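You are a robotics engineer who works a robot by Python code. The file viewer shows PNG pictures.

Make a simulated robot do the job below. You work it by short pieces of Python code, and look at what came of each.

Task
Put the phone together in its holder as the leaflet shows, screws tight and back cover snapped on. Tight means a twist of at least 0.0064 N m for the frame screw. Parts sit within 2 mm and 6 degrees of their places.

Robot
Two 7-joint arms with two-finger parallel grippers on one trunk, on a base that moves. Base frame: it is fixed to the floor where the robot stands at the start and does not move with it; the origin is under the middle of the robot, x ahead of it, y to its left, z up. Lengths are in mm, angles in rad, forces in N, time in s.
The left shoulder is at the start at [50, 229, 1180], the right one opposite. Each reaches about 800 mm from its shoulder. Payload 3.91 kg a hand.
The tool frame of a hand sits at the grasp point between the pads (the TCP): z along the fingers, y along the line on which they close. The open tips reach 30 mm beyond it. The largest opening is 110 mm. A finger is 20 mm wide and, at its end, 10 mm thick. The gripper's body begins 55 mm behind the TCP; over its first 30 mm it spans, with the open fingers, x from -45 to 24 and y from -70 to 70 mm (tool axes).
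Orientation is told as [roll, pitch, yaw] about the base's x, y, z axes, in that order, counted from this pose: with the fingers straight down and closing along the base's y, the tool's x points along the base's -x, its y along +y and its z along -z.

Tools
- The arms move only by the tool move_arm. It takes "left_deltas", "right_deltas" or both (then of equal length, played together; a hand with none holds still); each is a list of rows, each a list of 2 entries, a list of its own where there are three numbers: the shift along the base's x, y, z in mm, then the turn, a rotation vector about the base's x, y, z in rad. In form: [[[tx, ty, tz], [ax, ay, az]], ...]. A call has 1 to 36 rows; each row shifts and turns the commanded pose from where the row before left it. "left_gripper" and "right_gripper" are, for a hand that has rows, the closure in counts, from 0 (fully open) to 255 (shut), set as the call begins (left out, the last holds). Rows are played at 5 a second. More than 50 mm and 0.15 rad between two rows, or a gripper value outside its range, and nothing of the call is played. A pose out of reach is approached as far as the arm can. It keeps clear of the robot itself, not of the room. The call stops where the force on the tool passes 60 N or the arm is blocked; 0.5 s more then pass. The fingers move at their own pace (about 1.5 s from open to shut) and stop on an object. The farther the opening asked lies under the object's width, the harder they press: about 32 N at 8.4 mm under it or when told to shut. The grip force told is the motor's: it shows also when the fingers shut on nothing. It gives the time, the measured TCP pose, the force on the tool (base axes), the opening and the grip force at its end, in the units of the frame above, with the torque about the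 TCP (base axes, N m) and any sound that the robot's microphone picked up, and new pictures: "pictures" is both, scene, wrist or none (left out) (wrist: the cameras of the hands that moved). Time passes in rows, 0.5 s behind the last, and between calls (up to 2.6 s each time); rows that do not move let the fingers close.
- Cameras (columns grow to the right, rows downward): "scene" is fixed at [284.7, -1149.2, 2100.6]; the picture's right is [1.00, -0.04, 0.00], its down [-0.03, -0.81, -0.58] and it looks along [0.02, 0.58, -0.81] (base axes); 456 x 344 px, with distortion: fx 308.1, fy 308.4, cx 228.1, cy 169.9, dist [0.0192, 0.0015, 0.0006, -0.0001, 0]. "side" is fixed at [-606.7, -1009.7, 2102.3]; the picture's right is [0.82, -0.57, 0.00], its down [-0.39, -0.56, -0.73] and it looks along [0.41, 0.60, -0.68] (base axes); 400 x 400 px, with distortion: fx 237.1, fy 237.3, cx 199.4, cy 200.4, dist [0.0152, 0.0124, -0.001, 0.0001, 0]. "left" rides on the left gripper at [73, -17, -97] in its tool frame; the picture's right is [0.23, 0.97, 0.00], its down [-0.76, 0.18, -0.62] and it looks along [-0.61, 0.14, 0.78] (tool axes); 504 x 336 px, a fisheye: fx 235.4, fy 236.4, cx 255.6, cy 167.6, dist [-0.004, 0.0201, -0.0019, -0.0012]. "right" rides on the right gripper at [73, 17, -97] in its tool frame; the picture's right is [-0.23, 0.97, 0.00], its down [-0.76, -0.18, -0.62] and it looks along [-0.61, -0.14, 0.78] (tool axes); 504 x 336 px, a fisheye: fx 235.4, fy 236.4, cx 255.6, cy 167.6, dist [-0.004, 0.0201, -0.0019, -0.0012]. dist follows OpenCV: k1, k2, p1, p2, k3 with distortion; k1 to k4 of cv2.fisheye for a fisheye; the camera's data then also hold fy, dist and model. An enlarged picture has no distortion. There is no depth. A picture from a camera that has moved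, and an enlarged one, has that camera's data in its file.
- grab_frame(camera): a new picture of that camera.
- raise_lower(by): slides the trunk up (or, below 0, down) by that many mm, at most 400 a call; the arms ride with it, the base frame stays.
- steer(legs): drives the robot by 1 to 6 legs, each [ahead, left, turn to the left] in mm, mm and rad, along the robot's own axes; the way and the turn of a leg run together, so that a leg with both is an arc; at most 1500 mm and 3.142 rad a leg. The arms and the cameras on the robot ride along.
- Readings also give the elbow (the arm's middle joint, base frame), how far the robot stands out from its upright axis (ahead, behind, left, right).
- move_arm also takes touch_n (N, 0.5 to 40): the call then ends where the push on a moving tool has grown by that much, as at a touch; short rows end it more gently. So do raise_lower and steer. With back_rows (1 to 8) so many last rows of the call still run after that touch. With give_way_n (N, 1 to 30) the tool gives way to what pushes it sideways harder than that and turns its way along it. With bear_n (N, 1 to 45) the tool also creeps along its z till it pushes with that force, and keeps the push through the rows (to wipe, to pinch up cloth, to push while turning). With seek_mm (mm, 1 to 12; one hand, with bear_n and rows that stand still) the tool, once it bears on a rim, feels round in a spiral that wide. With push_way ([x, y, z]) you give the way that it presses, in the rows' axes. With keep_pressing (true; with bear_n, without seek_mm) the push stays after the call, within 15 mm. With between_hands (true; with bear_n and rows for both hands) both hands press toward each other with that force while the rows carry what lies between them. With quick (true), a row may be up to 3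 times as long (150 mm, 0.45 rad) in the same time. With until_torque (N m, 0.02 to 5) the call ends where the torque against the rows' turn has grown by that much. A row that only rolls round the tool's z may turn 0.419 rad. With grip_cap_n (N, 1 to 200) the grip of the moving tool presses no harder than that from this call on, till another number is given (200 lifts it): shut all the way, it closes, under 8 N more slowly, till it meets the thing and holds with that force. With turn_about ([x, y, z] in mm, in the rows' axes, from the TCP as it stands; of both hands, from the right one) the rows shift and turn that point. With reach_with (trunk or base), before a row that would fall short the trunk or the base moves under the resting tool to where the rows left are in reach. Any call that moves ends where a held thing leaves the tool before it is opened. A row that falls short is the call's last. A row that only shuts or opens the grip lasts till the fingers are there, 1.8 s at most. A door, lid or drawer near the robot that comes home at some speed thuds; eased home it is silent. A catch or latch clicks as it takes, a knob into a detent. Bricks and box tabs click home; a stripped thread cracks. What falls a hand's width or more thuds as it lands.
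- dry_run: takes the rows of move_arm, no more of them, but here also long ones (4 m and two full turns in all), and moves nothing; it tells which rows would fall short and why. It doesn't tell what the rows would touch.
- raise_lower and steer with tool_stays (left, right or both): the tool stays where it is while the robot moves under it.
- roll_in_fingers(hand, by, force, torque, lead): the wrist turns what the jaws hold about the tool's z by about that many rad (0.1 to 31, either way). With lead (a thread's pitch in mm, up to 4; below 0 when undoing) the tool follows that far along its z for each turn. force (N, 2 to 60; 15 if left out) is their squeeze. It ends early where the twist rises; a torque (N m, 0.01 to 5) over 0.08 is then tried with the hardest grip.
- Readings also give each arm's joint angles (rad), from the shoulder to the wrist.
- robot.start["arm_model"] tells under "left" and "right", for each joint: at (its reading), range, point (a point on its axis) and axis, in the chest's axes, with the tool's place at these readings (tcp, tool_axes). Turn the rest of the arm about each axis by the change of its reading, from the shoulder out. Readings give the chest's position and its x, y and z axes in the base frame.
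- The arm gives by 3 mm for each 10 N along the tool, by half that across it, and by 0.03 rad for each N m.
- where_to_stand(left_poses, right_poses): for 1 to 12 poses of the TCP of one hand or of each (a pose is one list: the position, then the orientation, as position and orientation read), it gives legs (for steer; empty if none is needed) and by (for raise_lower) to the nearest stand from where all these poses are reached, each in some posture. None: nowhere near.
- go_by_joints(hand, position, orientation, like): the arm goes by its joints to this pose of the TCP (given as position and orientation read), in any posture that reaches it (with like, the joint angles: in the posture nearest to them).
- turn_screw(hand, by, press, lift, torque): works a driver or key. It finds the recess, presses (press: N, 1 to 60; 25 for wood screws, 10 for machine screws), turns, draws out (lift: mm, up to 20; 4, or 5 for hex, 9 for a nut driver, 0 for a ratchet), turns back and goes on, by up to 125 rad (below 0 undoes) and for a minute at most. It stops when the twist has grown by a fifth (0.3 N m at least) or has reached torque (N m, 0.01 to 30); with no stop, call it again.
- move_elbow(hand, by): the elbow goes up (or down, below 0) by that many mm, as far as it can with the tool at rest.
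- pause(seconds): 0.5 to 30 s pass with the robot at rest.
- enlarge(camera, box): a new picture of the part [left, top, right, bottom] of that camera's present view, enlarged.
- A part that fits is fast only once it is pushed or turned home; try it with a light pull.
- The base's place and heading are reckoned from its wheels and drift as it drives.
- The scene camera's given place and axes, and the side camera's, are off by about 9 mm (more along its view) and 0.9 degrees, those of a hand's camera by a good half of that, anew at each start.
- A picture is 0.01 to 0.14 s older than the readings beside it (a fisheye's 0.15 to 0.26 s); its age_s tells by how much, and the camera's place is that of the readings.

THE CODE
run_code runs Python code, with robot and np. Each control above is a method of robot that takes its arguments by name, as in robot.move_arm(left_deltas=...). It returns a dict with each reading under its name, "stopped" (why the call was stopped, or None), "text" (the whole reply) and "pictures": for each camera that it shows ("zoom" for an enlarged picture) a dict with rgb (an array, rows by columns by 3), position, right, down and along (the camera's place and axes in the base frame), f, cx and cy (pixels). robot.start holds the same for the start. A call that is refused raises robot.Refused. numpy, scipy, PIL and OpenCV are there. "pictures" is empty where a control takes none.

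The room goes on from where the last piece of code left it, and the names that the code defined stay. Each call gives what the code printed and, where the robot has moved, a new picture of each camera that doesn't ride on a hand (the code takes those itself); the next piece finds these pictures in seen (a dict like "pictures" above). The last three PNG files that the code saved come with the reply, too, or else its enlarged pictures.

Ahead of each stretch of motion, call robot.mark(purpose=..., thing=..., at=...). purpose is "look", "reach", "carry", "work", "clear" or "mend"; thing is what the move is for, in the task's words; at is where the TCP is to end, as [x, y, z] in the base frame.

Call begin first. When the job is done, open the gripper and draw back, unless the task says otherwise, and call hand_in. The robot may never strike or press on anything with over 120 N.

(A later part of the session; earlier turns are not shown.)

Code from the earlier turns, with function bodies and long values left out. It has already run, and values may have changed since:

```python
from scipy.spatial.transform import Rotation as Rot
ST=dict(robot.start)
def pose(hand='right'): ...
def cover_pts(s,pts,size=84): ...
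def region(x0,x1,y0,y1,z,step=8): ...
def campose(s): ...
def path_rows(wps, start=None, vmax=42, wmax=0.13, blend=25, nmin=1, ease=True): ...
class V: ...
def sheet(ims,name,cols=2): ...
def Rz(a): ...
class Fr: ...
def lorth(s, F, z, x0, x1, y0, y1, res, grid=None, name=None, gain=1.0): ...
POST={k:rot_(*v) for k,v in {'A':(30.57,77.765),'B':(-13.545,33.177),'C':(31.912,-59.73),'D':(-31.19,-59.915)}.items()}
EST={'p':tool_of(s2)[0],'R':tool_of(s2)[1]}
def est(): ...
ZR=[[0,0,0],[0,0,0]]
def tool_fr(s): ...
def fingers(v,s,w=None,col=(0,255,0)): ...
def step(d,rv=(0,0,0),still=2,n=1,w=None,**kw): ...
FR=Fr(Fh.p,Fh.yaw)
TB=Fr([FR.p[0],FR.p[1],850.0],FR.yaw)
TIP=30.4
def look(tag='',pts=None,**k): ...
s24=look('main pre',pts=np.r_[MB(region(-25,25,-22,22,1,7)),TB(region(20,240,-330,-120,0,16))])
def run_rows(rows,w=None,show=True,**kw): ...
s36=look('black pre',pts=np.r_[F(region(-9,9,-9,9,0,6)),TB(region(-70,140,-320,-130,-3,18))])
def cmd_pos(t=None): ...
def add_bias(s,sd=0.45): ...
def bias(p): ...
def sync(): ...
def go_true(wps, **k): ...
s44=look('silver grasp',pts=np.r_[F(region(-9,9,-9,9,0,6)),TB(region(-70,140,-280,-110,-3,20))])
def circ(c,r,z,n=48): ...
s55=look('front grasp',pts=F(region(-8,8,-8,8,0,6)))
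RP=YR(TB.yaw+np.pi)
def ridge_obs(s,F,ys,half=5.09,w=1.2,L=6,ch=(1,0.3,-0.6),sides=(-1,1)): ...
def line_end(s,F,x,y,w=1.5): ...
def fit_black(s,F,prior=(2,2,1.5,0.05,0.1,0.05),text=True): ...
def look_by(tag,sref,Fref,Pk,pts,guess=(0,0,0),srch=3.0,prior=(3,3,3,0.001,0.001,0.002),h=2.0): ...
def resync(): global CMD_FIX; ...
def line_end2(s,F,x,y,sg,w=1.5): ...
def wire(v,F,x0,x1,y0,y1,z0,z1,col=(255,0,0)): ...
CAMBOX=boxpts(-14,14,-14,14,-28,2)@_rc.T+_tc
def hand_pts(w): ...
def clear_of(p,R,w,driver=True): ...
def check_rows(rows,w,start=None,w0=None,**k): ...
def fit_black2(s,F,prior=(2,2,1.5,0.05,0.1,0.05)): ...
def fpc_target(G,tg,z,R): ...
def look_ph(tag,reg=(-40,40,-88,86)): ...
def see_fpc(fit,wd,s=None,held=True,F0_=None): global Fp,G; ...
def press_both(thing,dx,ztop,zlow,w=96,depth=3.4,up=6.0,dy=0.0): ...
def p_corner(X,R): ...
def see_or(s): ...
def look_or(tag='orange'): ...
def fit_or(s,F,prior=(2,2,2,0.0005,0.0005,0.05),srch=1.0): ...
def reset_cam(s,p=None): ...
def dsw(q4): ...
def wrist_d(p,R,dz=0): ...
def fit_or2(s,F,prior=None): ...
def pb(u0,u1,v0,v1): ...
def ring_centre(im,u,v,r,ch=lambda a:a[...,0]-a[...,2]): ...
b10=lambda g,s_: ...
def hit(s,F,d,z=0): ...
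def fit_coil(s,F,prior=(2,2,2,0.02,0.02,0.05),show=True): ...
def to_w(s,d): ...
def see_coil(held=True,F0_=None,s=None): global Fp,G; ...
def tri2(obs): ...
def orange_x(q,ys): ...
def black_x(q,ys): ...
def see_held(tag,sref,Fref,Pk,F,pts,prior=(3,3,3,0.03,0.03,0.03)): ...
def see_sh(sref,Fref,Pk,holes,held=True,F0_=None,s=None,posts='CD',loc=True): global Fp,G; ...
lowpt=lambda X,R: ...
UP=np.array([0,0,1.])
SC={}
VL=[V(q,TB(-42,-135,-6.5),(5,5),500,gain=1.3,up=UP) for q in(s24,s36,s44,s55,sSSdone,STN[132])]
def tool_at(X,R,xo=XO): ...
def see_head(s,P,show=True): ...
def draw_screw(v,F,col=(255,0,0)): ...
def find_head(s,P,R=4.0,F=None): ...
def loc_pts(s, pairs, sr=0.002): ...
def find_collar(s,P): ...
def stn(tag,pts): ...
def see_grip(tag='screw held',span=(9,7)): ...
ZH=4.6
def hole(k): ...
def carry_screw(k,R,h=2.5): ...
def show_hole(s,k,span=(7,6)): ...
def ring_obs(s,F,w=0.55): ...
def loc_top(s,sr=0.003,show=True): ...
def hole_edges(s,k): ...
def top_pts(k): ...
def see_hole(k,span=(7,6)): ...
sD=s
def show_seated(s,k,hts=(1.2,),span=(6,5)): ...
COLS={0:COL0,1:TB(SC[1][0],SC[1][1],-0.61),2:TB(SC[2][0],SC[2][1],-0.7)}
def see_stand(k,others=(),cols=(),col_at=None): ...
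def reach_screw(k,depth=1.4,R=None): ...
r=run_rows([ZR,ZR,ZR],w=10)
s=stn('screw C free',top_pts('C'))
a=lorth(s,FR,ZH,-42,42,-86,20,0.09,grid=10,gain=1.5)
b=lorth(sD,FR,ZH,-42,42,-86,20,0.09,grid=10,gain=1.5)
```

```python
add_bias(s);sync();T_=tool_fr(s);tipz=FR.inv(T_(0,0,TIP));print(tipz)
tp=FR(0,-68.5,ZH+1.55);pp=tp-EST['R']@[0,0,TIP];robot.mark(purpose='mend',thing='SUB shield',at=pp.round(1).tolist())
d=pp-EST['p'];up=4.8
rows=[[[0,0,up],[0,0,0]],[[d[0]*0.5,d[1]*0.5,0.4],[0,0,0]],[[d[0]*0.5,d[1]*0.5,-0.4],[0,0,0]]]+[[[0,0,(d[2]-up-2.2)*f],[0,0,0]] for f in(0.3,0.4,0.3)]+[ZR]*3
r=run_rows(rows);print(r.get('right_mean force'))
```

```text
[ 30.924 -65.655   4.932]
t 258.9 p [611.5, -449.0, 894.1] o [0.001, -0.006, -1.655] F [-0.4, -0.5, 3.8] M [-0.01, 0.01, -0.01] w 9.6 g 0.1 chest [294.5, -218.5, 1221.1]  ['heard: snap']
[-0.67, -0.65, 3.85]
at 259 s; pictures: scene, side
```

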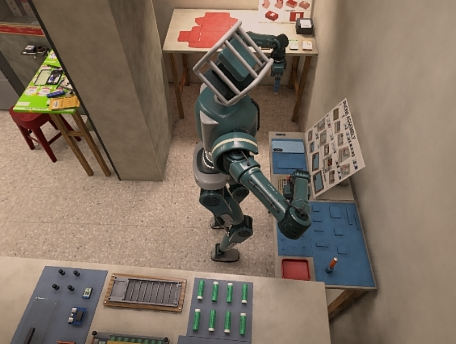

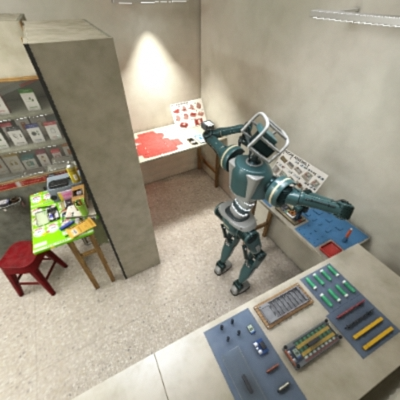

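```python
sync()
VE=[V(q,TB(-54.2,-145.6,-0.6),(5,5),400,gain=1.3,up=UP) for q in(s24,s36,s44,s55)]
sheet(VE+VL[:4],'c.png',cols=4);print([v.im.shape for v in VE+VL[:4]])
```

```text
[(400, 400, 3), (400, 400, 3), (400, 400, 3), (400, 400, 3), (500, 500, 3), (500, 500, 3), (500, 500, 3), (500, 500, 3)]
at 259 s; pictures: c.png
```

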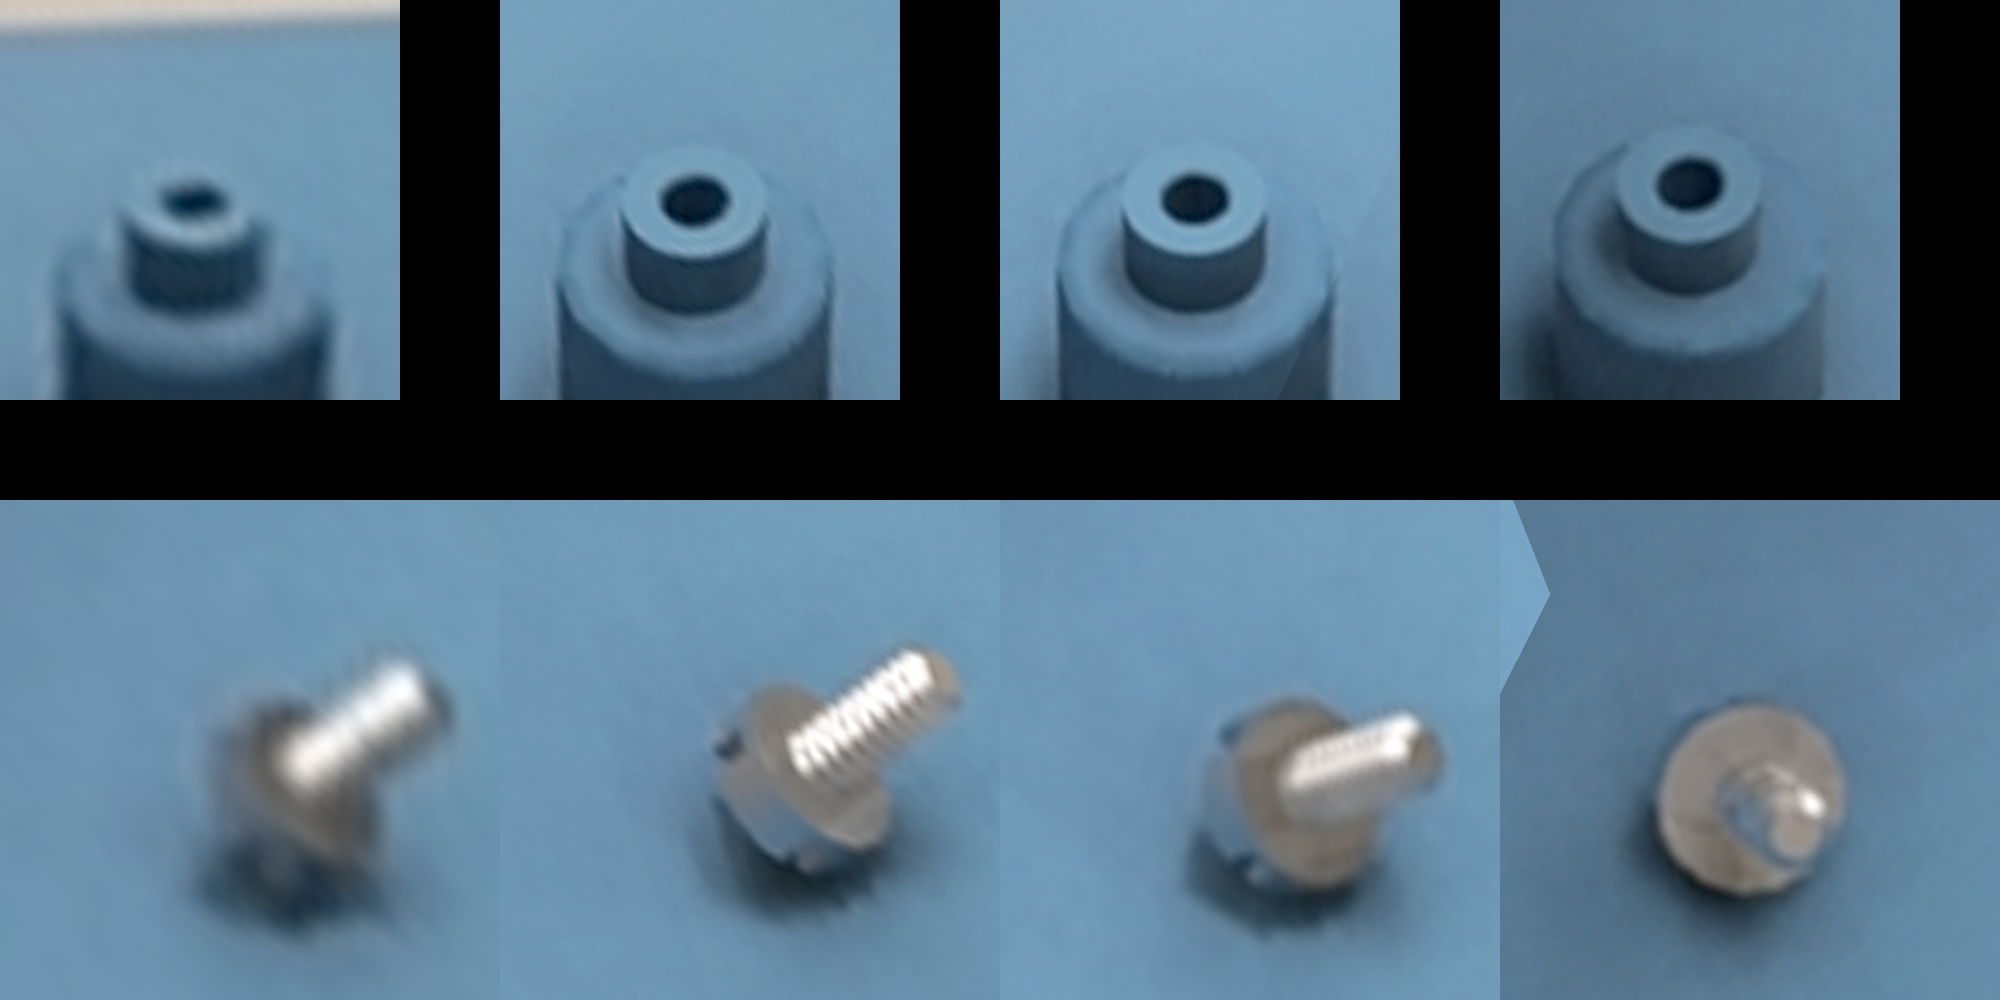

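```python
c3,e=tri2([(VE[0],193,201),(VE[1],195,200),(VE[2],195,198),(VE[3],191,184)]);COLS[3]=TB(*c3);print(c3,e)
ft,e1=tri2([(VL[1],438,176),(VL[2],426,255),(VL[3],297,335)]);fh,e2=tri2([(VL[1],317,265),(VL[2],310,292),(VL[3],251,298)])
ax=ft-fh;print(ft,e1,fh,e2,np.linalg.norm(ax),ax/np.linalg.norm(ax))
r=reach_screw(0,depth=1.3)
s=see_stand(0,cols=(3,))
cover_pts(s,TB(region(-47,-37,-140,-130,-6,5)));sF0=s
```

```text
[ -54.11 -145.79   -0.42] 0.22
[ -40.37 -131.63   -4.  ] 0.22 [ -41.12 -133.92   -6.47] 0.22 3.450724561595718 [0.217 0.664 0.716]
clear: driver, its stand, leaflet, wall, lowest z [175.9 182.4 103.8 255.3   7.2] at [5 5 0 0 5] of 6
t 261.4 p [546.4, -573.6, 882.7] o [0.0, -0.003, -1.656] F [0.0, -0.9, -1.2] M [0.01, 0.01, 0.01] w 9.6 g 0.1 chest [294.7, -218.6, 1221.1]  
  n 0 2 med res 0.000 out 0 sd [0.03 0.05 0.15] [2.  2.  0.9] dsize []
  fix Fr([-0.75 -0.01  0.28], yaw -0.0005, up [-0.  0.])
head in tool [ 6.32 -0.86 28.8 ] [-0.009  0.002  1.784  0.073]
at 261 s; pictures: scene, side, c.png
```

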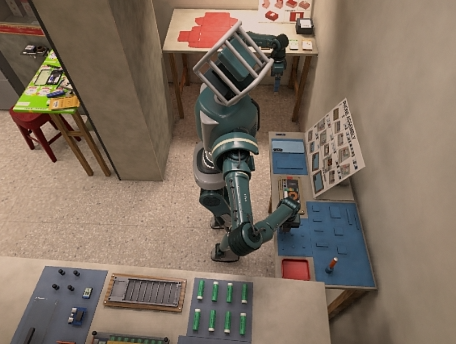

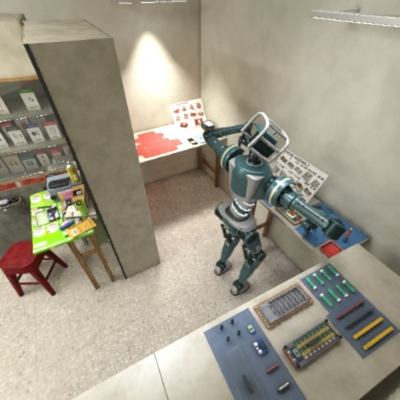

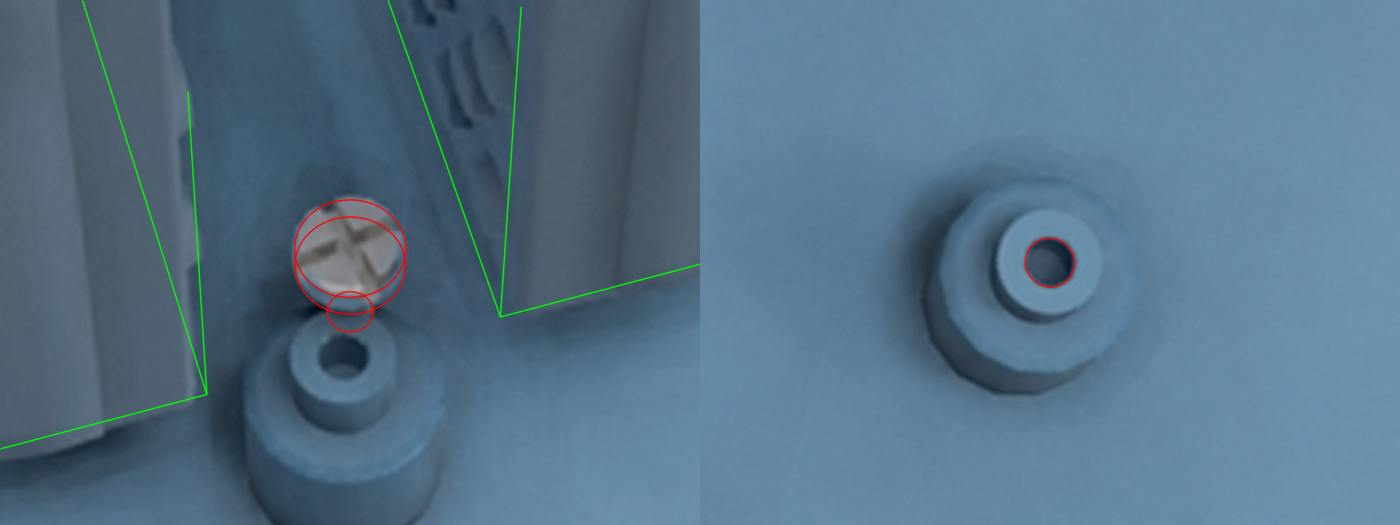

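```python
add_bias(s)
r=step(EST['R']@[0.0,-0.65,-0.1],still=3)
s=see_stand(0,cols=(3,))
```

```text
t 262.3 p [545.9, -573.2, 881.6] o [0.0, -0.003, -1.656] F [0.5, 0.2, -0.1] M [0.01, 0.0, -0.01] w 9.6 g 0.1 chest [294.7, -218.6, 1221.1]  
  n 0 2 med res 0.001 out 0 sd [0.03 0.05 0.15] [2.  2.  0.9] dsize []
  fix Fr([ 0.33 -0.02  0.09], yaw -0.0019, up [-0.  0.])
head in tool [ 6.32  0.08 28.81] [-0.003 -0.006  1.807  0.078]
at 262 s; pictures: scene, side, c.png
```

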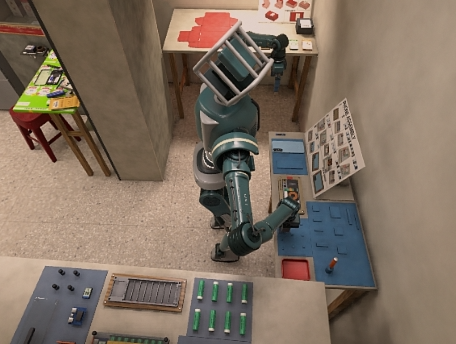

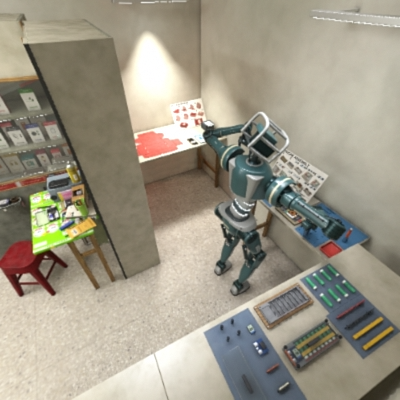

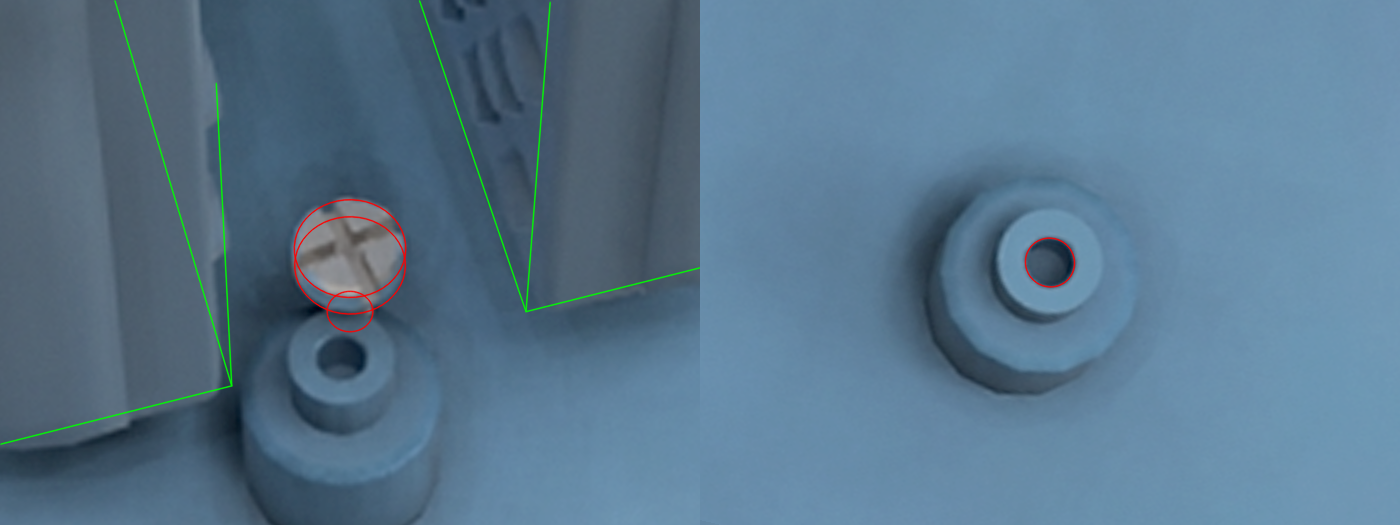

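```python
add_bias(s);sync();GS=tool_fr(s).inv(TB(*SC[0]));GS[1]=-0.1;GS[2]-=0.5
r=run_rows([ZR,ZR,ZR],w=1.7)
s=see_grip()
```

```text
t 263.3 p [545.9, -573.4, 881.6] o [-0.001, 0.007, -1.656] F [0.2, 0.5, 0.4] M [0.02, 0.01, 0.04] w 2.4 g 32.5 chest [294.8, -218.6, 1221.1]
at 263 s; pictures: scene, side, c.png
```

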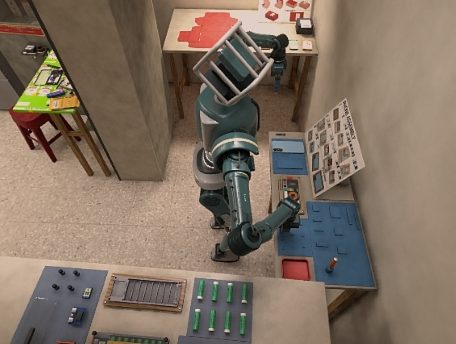

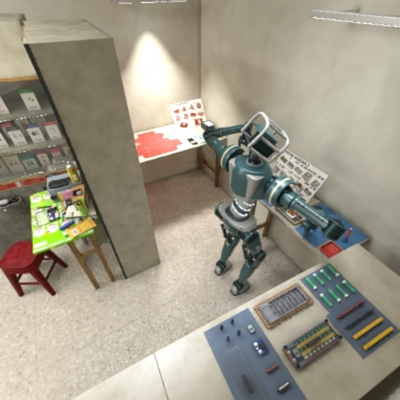

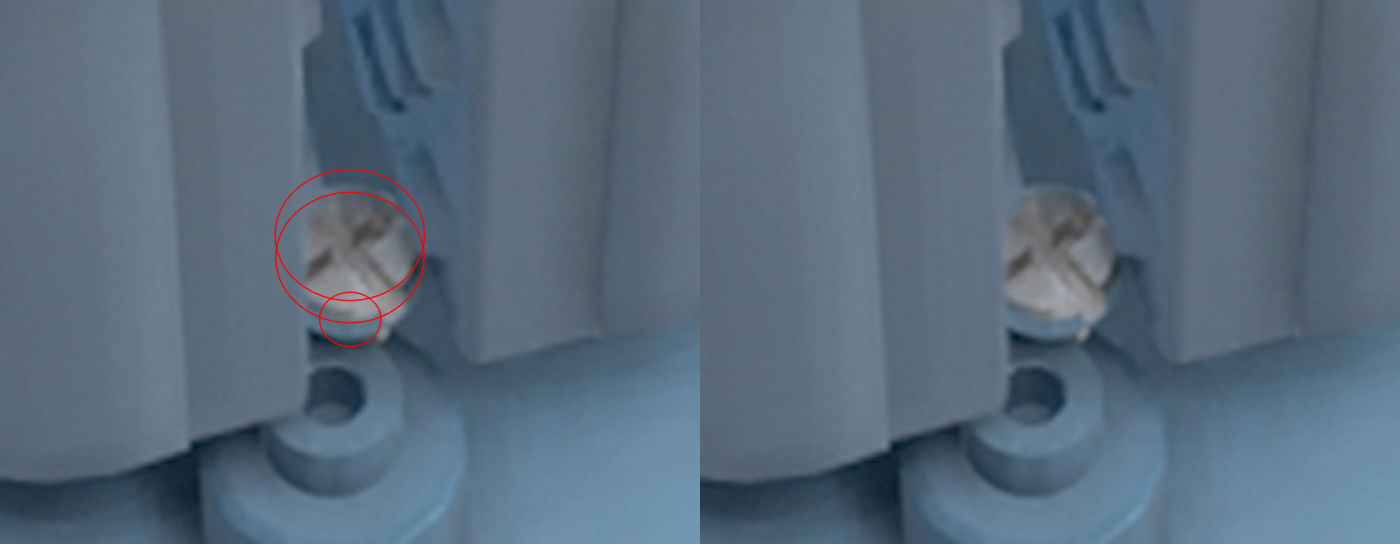

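```python
GS=GS+[0.45,0,0]
r=carry_screw('B',EST['R'],h=1.5)
s=stn('hole B',FR(region(-36,36,-36,84,4.6,9)));loc_top(s);e=show_hole(s,'B');print(hole_edges(s,'B'))
```

```text
clear: driver, its stand, leaflet, wall, lowest z [176.6 184.2 110.5 267.4  10.7] at [0 0 6 6 0] of 7
t 266.2 p [608.1, -355.3, 897.1] o [-0.002, -0.001, -1.656] F [0.2, 0.1, 0.5] M [-0.02, 0.02, 0.01] w 2.4 g 32.0 chest [294.4, -217.6, 1221.8]  
  top: ring 34 feats 5 res 0.22 move [-0.06  0.16  1.22  1.19 -0.42 -1.17] sd [0.37 0.22 0.43 2.41 2.76 0.46]
tip from hole [-0.16  0.39  2.64]
{'X+': [(0.97, 3.2), (1.32, 2.5)], 'X-': [(-1.46, 1.8), (-0.95, 4.2)], 'Y+': [(0.97, -3.2), (1.24, 1.5)], 'Y-': [(-1.47, -4.1), (-1.06, 2.3)]}
at 266 s; pictures: scene, side, c.png
```

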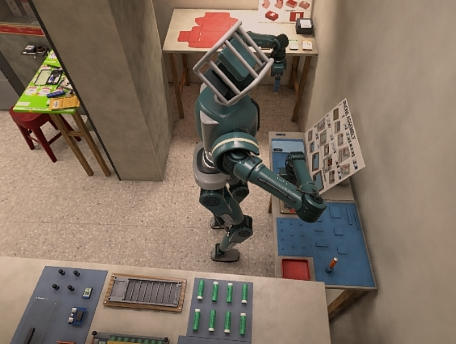

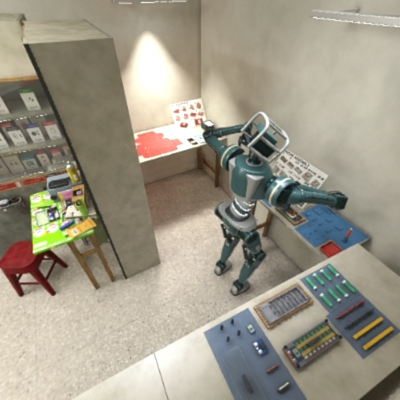

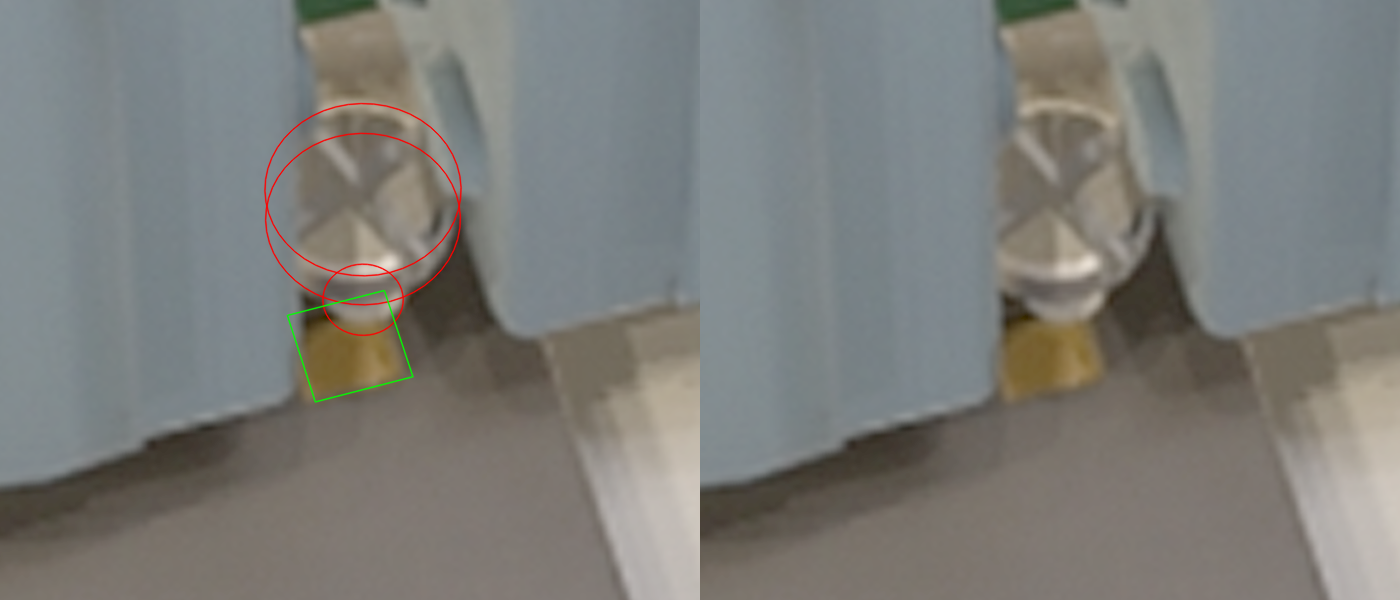

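```python
add_bias(s)
def see_hole(k,span=(7,6)):
    y=POST[k][1];s=stn('hole '+k,FR(region(-36,36,max(-82,y-70),min(y+70,84),4.6,9)));loc_top(s);e=show_hole(s,k,span);return s
r=run_rows([[[0.3,-0.05,-1.6],[0,0,0]],[[0,0,-1.2],[0,0,0]],ZR,ZR,ZR]);print(r.get('right_mean force'))
s=see_hole('B')
```

```text
t 267.3 p [607.9, -354.8, 893.8] o [-0.002, -0.001, -1.656] F [-2.4, -0.6, -0.1] M [-0.02, 0.05, 0.0] w 2.4 g 32.2 chest [294.2, -217.6, 1221.8]  
[-1.96, -0.09, -0.4]
  top: ring 34 feats 5 res 0.18 move [ 0.21 -0.26 -1.18 -0.4  -0.13 -1.03] sd [0.36 0.18 0.39 2.18 2.72 0.46]
tip from hole [ 0.31  0.05 -1.33]
at 267 s; pictures: scene, side, c.png
```

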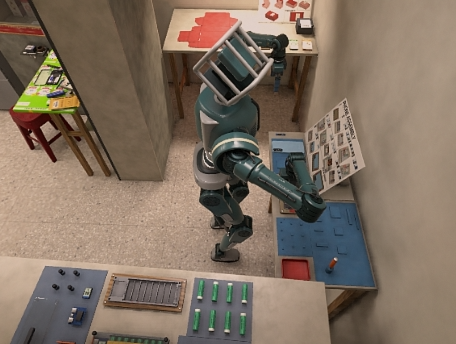

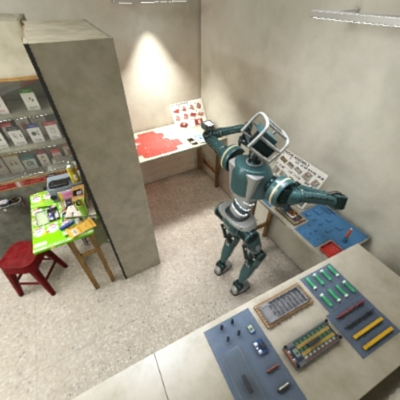

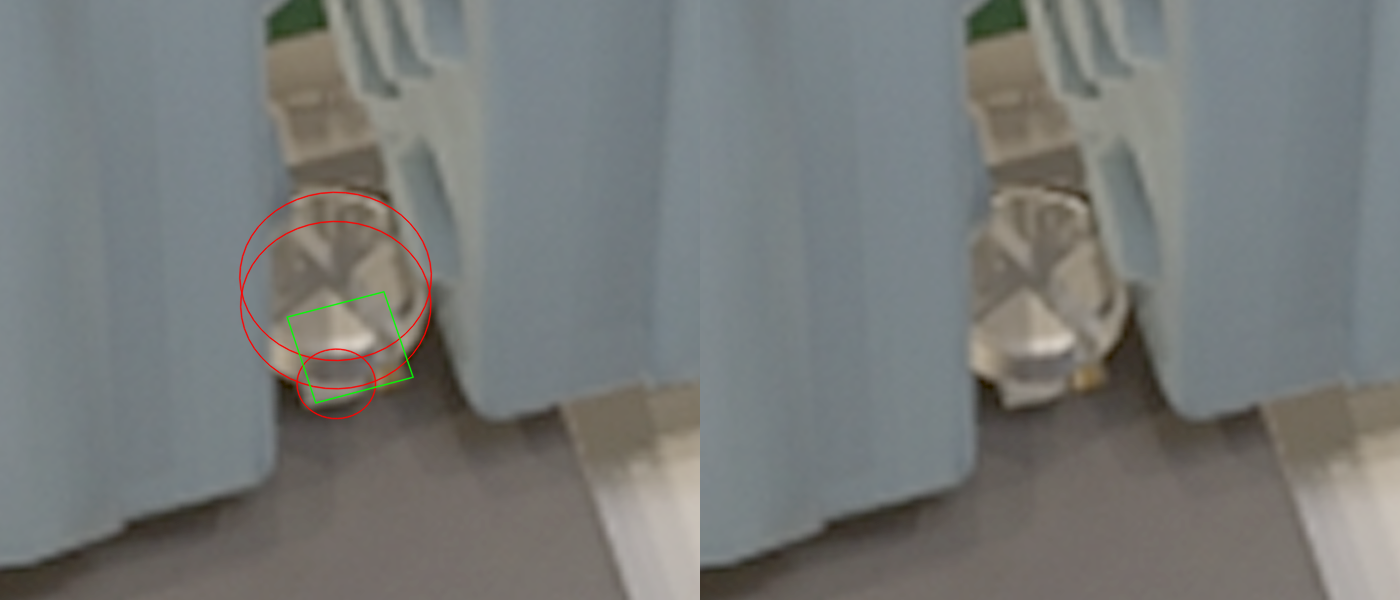

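```python
r=step([-0.25,0,-0.9],still=3);print(r.get('right_mean force'))
s=see_hole('B')
```

```text
t 268.2 p [607.5, -355.4, 892.1] o [-0.004, -0.001, -1.654] F [-2.9, -0.1, 0.2] M [-0.01, 0.07, 0.01] w 2.8 g 32.0 chest [294.1, -217.6, 1221.8]  
[-3.19, 0.26, -0.03]
  top: ring 33 feats 5 res 0.28 move [ 0.23 -0.19 -0.32  0.85 -0.74 -2.72] sd [0.37 0.2  0.42 2.35 2.85 0.47]
tip from hole [ 0.11  0.06 -2.62]
at 268 s; pictures: scene, side, c.png
```

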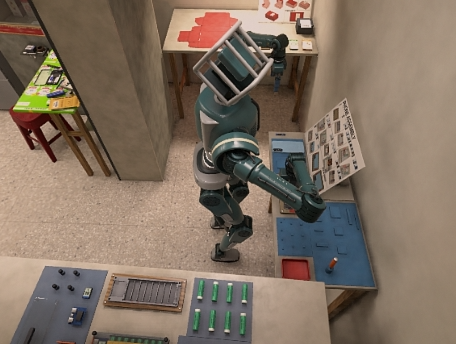

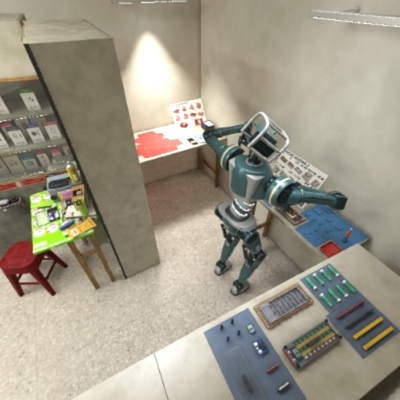

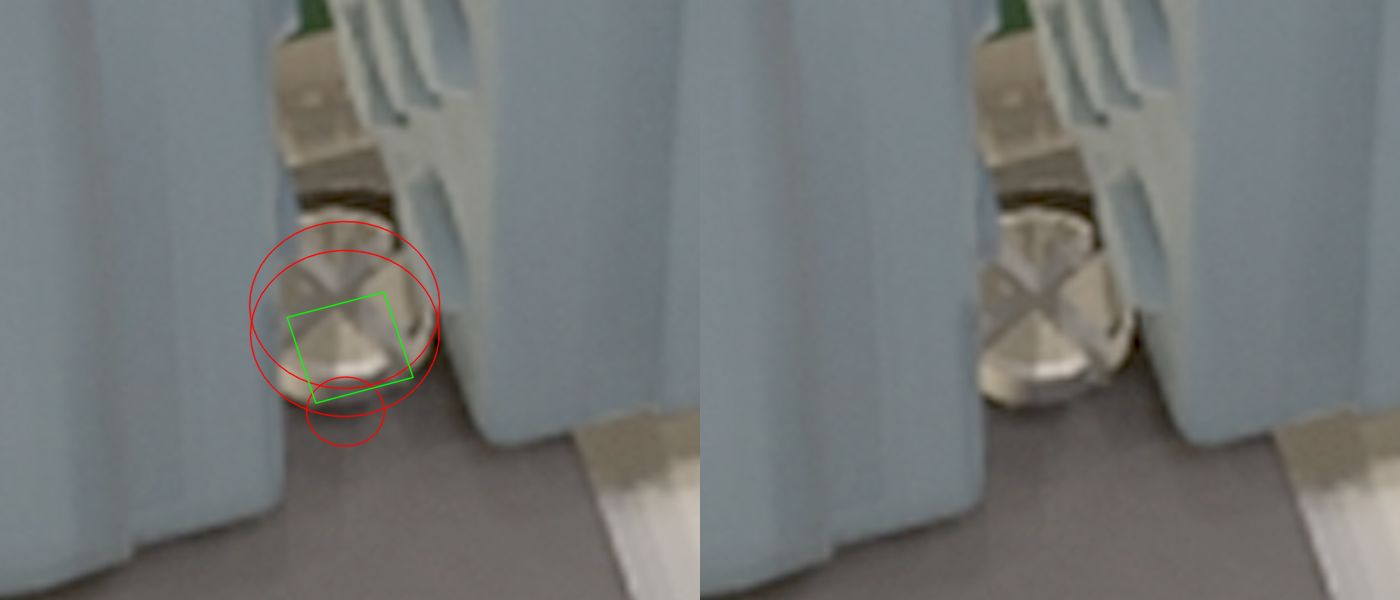

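```python
robot.mark(purpose='clear',thing='frame screw',at=EST['p'].round(1).tolist())
r=run_rows([ZR,ZR,ZR],w=8.5)
s=stn('screw B free',FR(region(-36,36,-36,84,4.6,9)));loc_top(s);sB=s;show_seated(s,'B',(1.2,2.55))
print(hole_edges(s,'A'))
# what the camera housing looks like, for the leaning pick
print(np.min(CAMBOX,0),np.max(CAMBOX,0))
```

```text
t 269.2 p [609.0, -354.2, 893.3] o [-0.004, -0.001, -1.654] F [0.1, -0.6, 0.0] M [-0.01, 0.01, -0.01] w 9.3 g 0.1 chest [295.0, -218.4, 1224.7]  
  top: ring 14 feats 5 res 0.19 move [ 1.26 -0.21 -0.41  0.06 -0.36 -1.63] sd [0.38 0.22 0.45 2.52 2.93 0.67]
{'X+': [(0.78, 6.9), (1.16, 7.4)], 'X-': [(-0.96, 8.1)], 'Y+': [(0.57, -3.4)], 'Y-': [(-1.55, -8.1), (-1.37, 8.2)]}
[  59.572    3.224 -132.091] [105.41   39.631 -91.035]
at 269 s; pictures: scene, side, c.png
```

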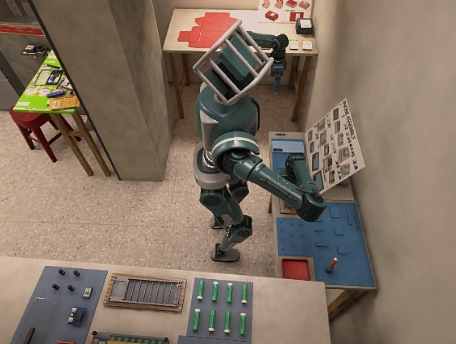

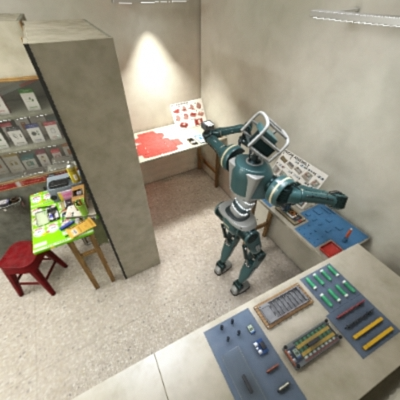

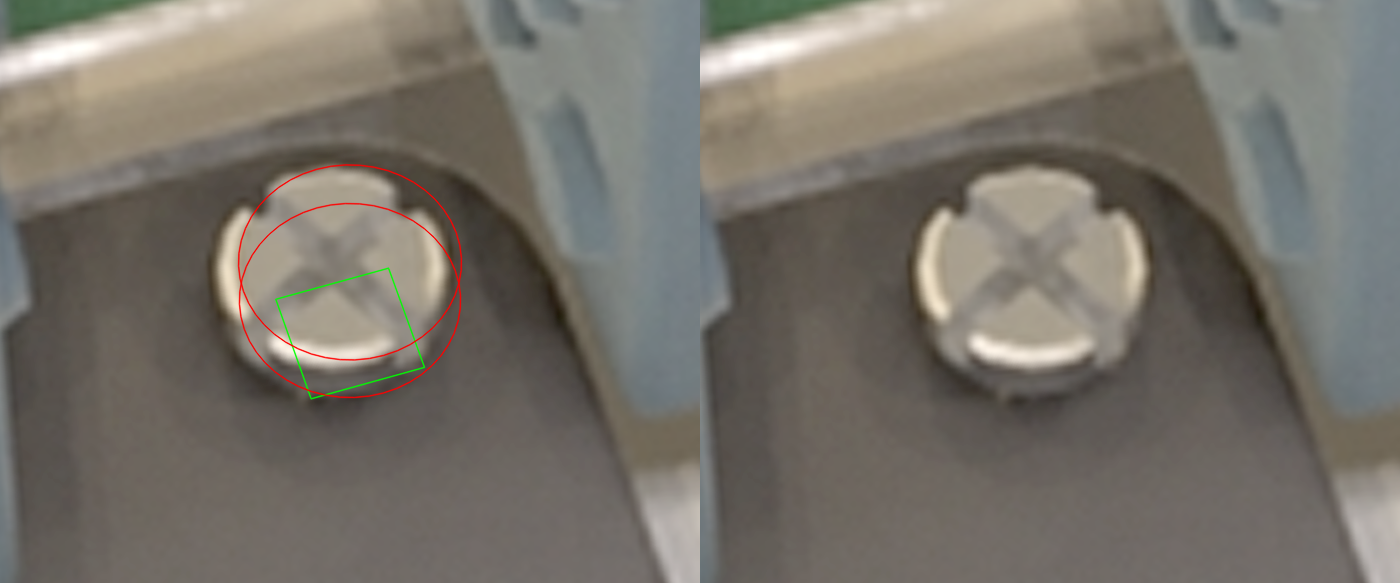

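```python
add_bias(s);sync()
vt=V(sF0,TB(-41,-133.5,-6),(6,6),600,gain=1.3,up=TB.R[:,0])
def screw_fr(P,axis):
    # P: centre of the head's top; z points out of the head's top
    z=-np.array(axis)/np.linalg.norm(axis);x=np.cross([0.1,0.2,1],z);x/=np.linalg.norm(x);return Fr(P,R=np.array([x,np.cross(z,x),z]).T)
a_=ax/np.linalg.norm(ax);FS=screw_fr(TB(*(fh-1.2*a_)),TB.R@a_)
v2=V(sF0,TB(-41,-140,-6),(30,30),600,gain=1.3,up=TB.R[:,0])
sheet([draw_screw(vt,FS),v2],'c.png');print(TB.inv(campose(sF0)[0]))
def lean_dir(az,phi,cam_low=True):
    # fingers point along azimuth az (table axes) and down; the camera is on the low side
    R=Rz(az)@Rz(np.pi)@RP   # upright, camera on the side opposite az
    axis=Rz(az)@TB.R[:,1];return Rot.from_rotvec(-phi*axis).as_matrix()@R
for ph in(40,44,46,48,50):
    R_=lean_dir(np.radians(72),np.radians(ph));p_=TB(-41,-134,-8.4)-R_@[9.8,0,TIP];P=TB.inv(CAMBOX@R_.T+p_);print(ph,R_[:,2].round(2),P[:,2].min().round(1),P[P[:,2].argmin()].round(),clear_of(p_,R_,9).round(1))
```

```text
[ -34.934 -122.232  131.555]
40 [ 0.25  0.59 -0.77] 35.0 [ -91. -262.   35.] [168.5 178.6 160.  307.2  -8.5]
44 [ 0.27  0.64 -0.72] 25.3 [ -92. -265.   25.] [168.5 174.6 161.1 309.   -8.5]
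46 [ 0.28  0.66 -0.69] 20.4 [ -92. -266.   20.] [168.5 172.7 161.7 309.9  -8.5]
48 [ 0.29  0.68 -0.67] 15.5 [ -93. -267.   15.] [168.5 170.9 162.3 310.8  -8.5]
50 [ 0.3   0.71 -0.64] 10.5 [ -93. -267.   10.] [168.5 169.2 162.9 311.7  -8.6]
at 269 s; pictures: c.png
```

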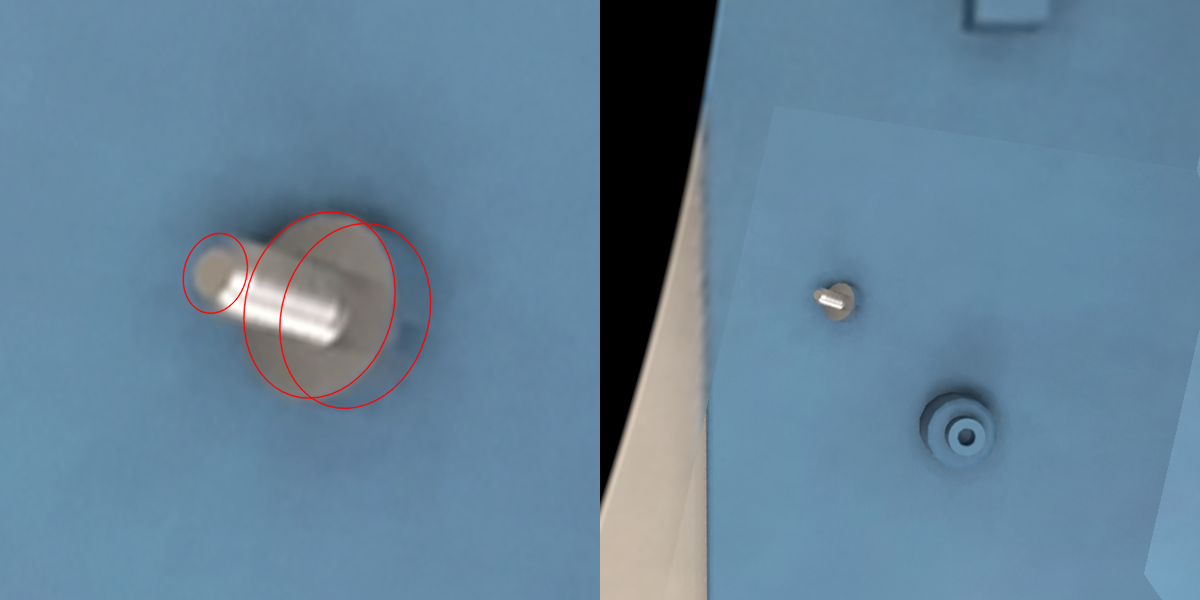

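```python
AZ=np.arctan2(a_[1],a_[0]);U=TB.R@[np.cos(AZ),np.sin(AZ),0];print(np.degrees(AZ))
ZM=-8.7;O_=TB(fh[0],fh[1],ZM)
c=est()
def up_cam(az): return Rz(az)@RP      # upright hand, camera towards azimuth az
def seq(side):
    R1=up_cam(AZ+side*np.pi/2);p1=O_+U*5.5+[0,0,4.2]-R1@[6,0,TIP]
    R2=lean_dir(AZ,np.radians(52));p2=O_+U*1.0+[0,0,0.3]-R2@[9.8,0,TIP]
    R3=lean_dir(np.pi/2,np.radians(-10));p3=hole('A')+[0,0,2]-R3@[7,0,TIP]
    return [(c[0]+[0,0,14],c[1]),(p1+[0,0,22],R1),(p1,R1),(p1+[0,0,12],R1),(p2+[0,0,14],up_cam(AZ+side*np.pi*0.8)),(p2+[0,0,10],R2),(p2,R2),(p2+[0,0,25],R2),(p3+[0,0,20],R3),(p3,R3)]
for side in(-1,1):
    p,R=pose();rows=[]
    for q_,R_ in seq(side): rows.append([(q_-p).tolist(),Rot.from_matrix(R_@R.T).as_rotvec().tolist()]);p,R=q_,R_
    print(side,robot.dry_run(right_deltas=rows)['text'])
print(ST['right_joint angles'])
```

```text
71.86581366132143
-1 every row is in reach
1 right hand would fall short: row 9, 10 (row 9: joint 1, 2 at its end (1 is at the shoulder); short by 80.0 mm and 0.349 rad; another posture of the arm reaches the last pose; with reach_with the robot looks for a place from which the rows are in reach)
[1.435, 0.726, -1.963, 2.197, -1.948, 1.25, 0.075]
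at 269 s; pictures: scene, side
```

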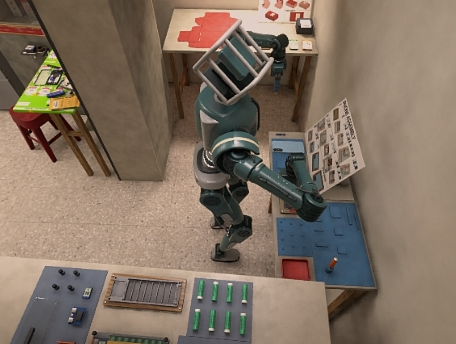

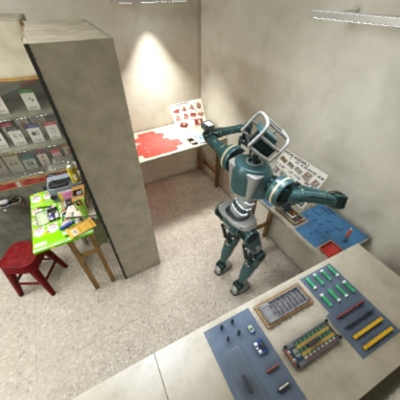

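```python
R1=up_cam(AZ-np.pi/2);p1=O_+U*6.2+[0,0,4.3]-R1@[-5.5,0,TIP];c=est()
wps=[(c[0]+[0,0,10],c[1]),(np.r_[p1[:2]+[0,20],c[0][2]+10],Rz(0.2)@R1),(p1+[0,0,16],R1),(p1+[0,0,8],R1)]
check_rows(path_rows(wps,start=c,blend=10),18)
robot.mark(purpose='reach',thing='frame screw lying on the mat',at=p1.round(1).tolist())
run_rows([[[0,0,5.0],[0,0,0]]]);EST['p']=cmd_pos()+bias(cmd_pos())
r=go_true(wps,tail=(p1,[0.45,0.35,0.2]),still=3,w=18,blend=10)
s=look('fallen',pts=np.r_[TB(region(-58,-5,-160,-125,-6,8)),FR(region(-36,36,-98,-56,2,9))]);sT=s
v=draw_screw(V(s,TB(*fh),(22,16),900,gain=1.3,up=UP),FS);fingers(v,s);v.line(Fr(COLS[3],0)(circ((0,0),0.85,0)));sheet([v],'c.png')
```

```text
clear: driver, its stand, leaflet, wall, lowest z [170.5 201.6 101.3 230.7   3.6] at [15 15  0  8 15] of 16
t 269.9 p [607.5, -353.9, 898.7] o [-0.004, -0.001, -1.654] F [0.4, -0.6, -0.2] M [-0.02, 0.0, -0.02] w 9.3 g 0.0 chest [295.1, -218.5, 1224.7]  
t 274.2 p [573.4, -507.9, 879.0] o [-0.002, 0.0, 2.74] F [-0.5, -0.6, -0.2] M [0.03, -0.02, 0.01] w 18.3 g 0.1 chest [295.6, -218.2, 1221.2]  
st 161 lm 4/20 inl 4 med 0.91 e [ 1.88 -0.46  0.21 -5.46 -0.33  3.83] sd [0.1  0.07 0.15 1.11 2.68 0.53] 
   tool [ 573.86 -508.52  877.79] [0.003 0.003 2.743]
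   vs expected [ 0.59  1.15  1.48 -3.8  -1.97  4.03]
at 274 s; pictures: scene, side, c.png
```

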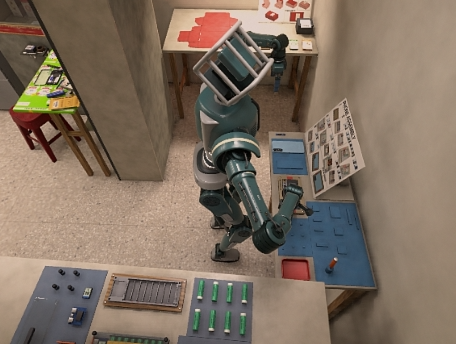

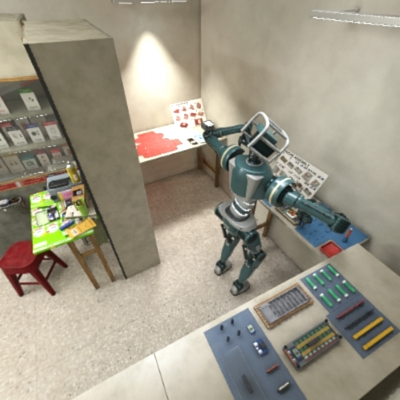

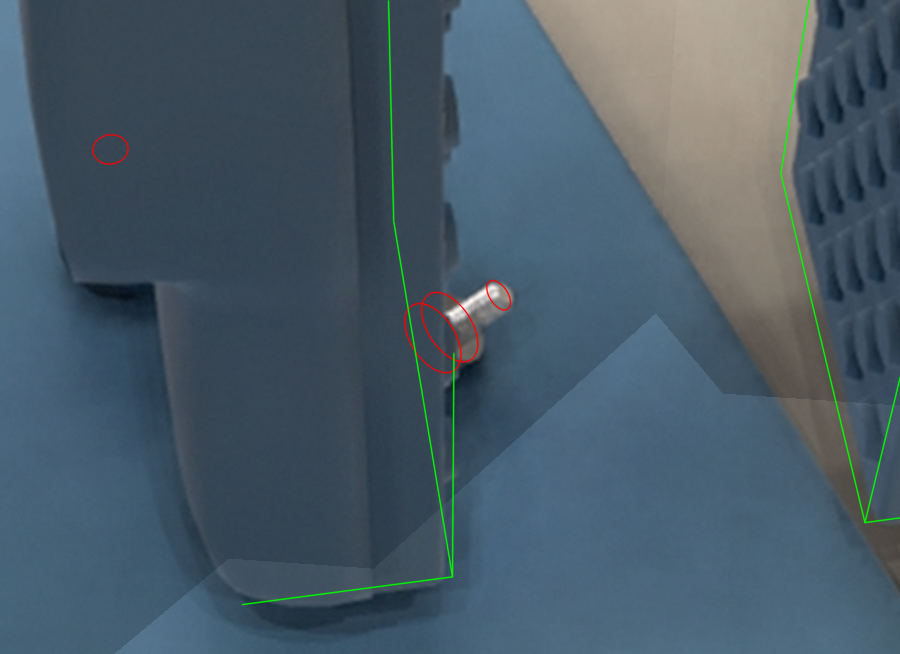

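```python
add_bias(s)
r=step([0,0,-1.6],still=3)
s=look('fallen',pts=np.r_[TB(region(-58,-5,-160,-125,-6,8)),FR(region(-36,36,-98,-56,2,9))])
T_=tool_fr(s);e=T_(-5.5,9,TIP)-O_;print('pad face: u %.2f, height %.2f'%(e@U,e[2]),T_.inv(O_).round(1))
v=draw_screw(V(s,TB(*fh),(14,10),700,gain=1.3,up=UP),FS);fingers(v,s);sheet([v],'c.png')
```

```text
t 275.1 p [573.9, -507.6, 877.3] o [0.0, 0.0, 2.74] F [0.7, -0.9, -0.3] M [0.02, -0.01, -0.02] w 18.3 g 0.0 chest [295.6, -218.2, 1221.2]  
st 162 lm 4/20 inl 4 med 0.97 e [ 2.43  0.65 -0.62 -4.35 -0.47  2.95] sd [0.09 0.07 0.15 1.09 2.65 0.53] 
   tool [ 573.89 -508.55  875.85] [0.003 0.002 2.743]
   vs expected [ 0.03 -0.03 -0.34  0.2   1.78  0.05]
pad face: u -1.65, height 3.86 [-5.7  7.3 34.3]
at 275 s; pictures: scene, side, c.png
```

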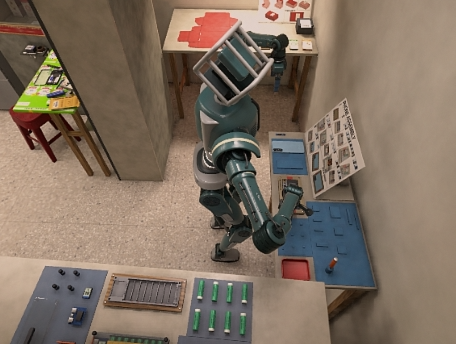

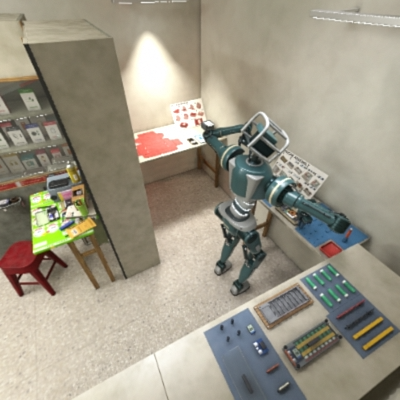

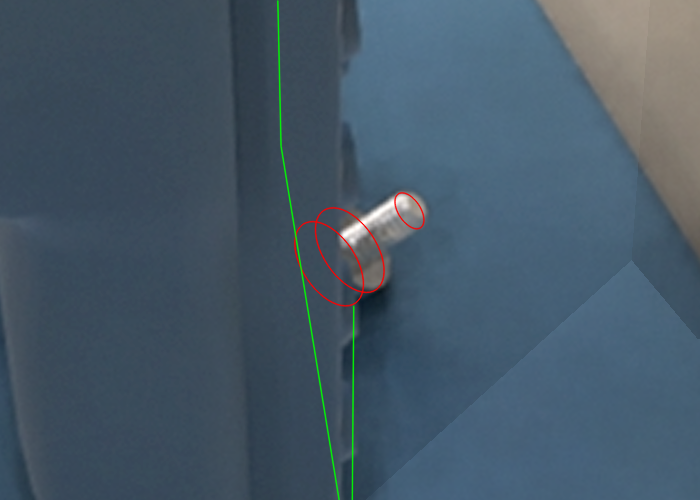

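```python
add_bias(s)
robot.mark(purpose='work',thing='frame screw lying on the mat',at=EST['p'].round(1).tolist())
r=run_rows([ZR,ZR,ZR,ZR],w=10)
s=stn('tipped',TB(region(-48,-32,-140,-122,-6,5)))
v=draw_screw(V(s,TB(*fh)+U*2,(14,10),700,gain=1.5,up=UP),FS);fingers(v,s);sheet([v],'c.png')
```

```text
t 276.3 p [573.9, -507.6, 877.3] o [-0.002, 0.0, 2.74] F [0.2, 0.4, -0.1] M [0.02, 0.01, -0.02] w 10.5 g 0.0 chest [295.5, -218.2, 1221.2]
at 278 s; pictures: scene, side, c.png
```

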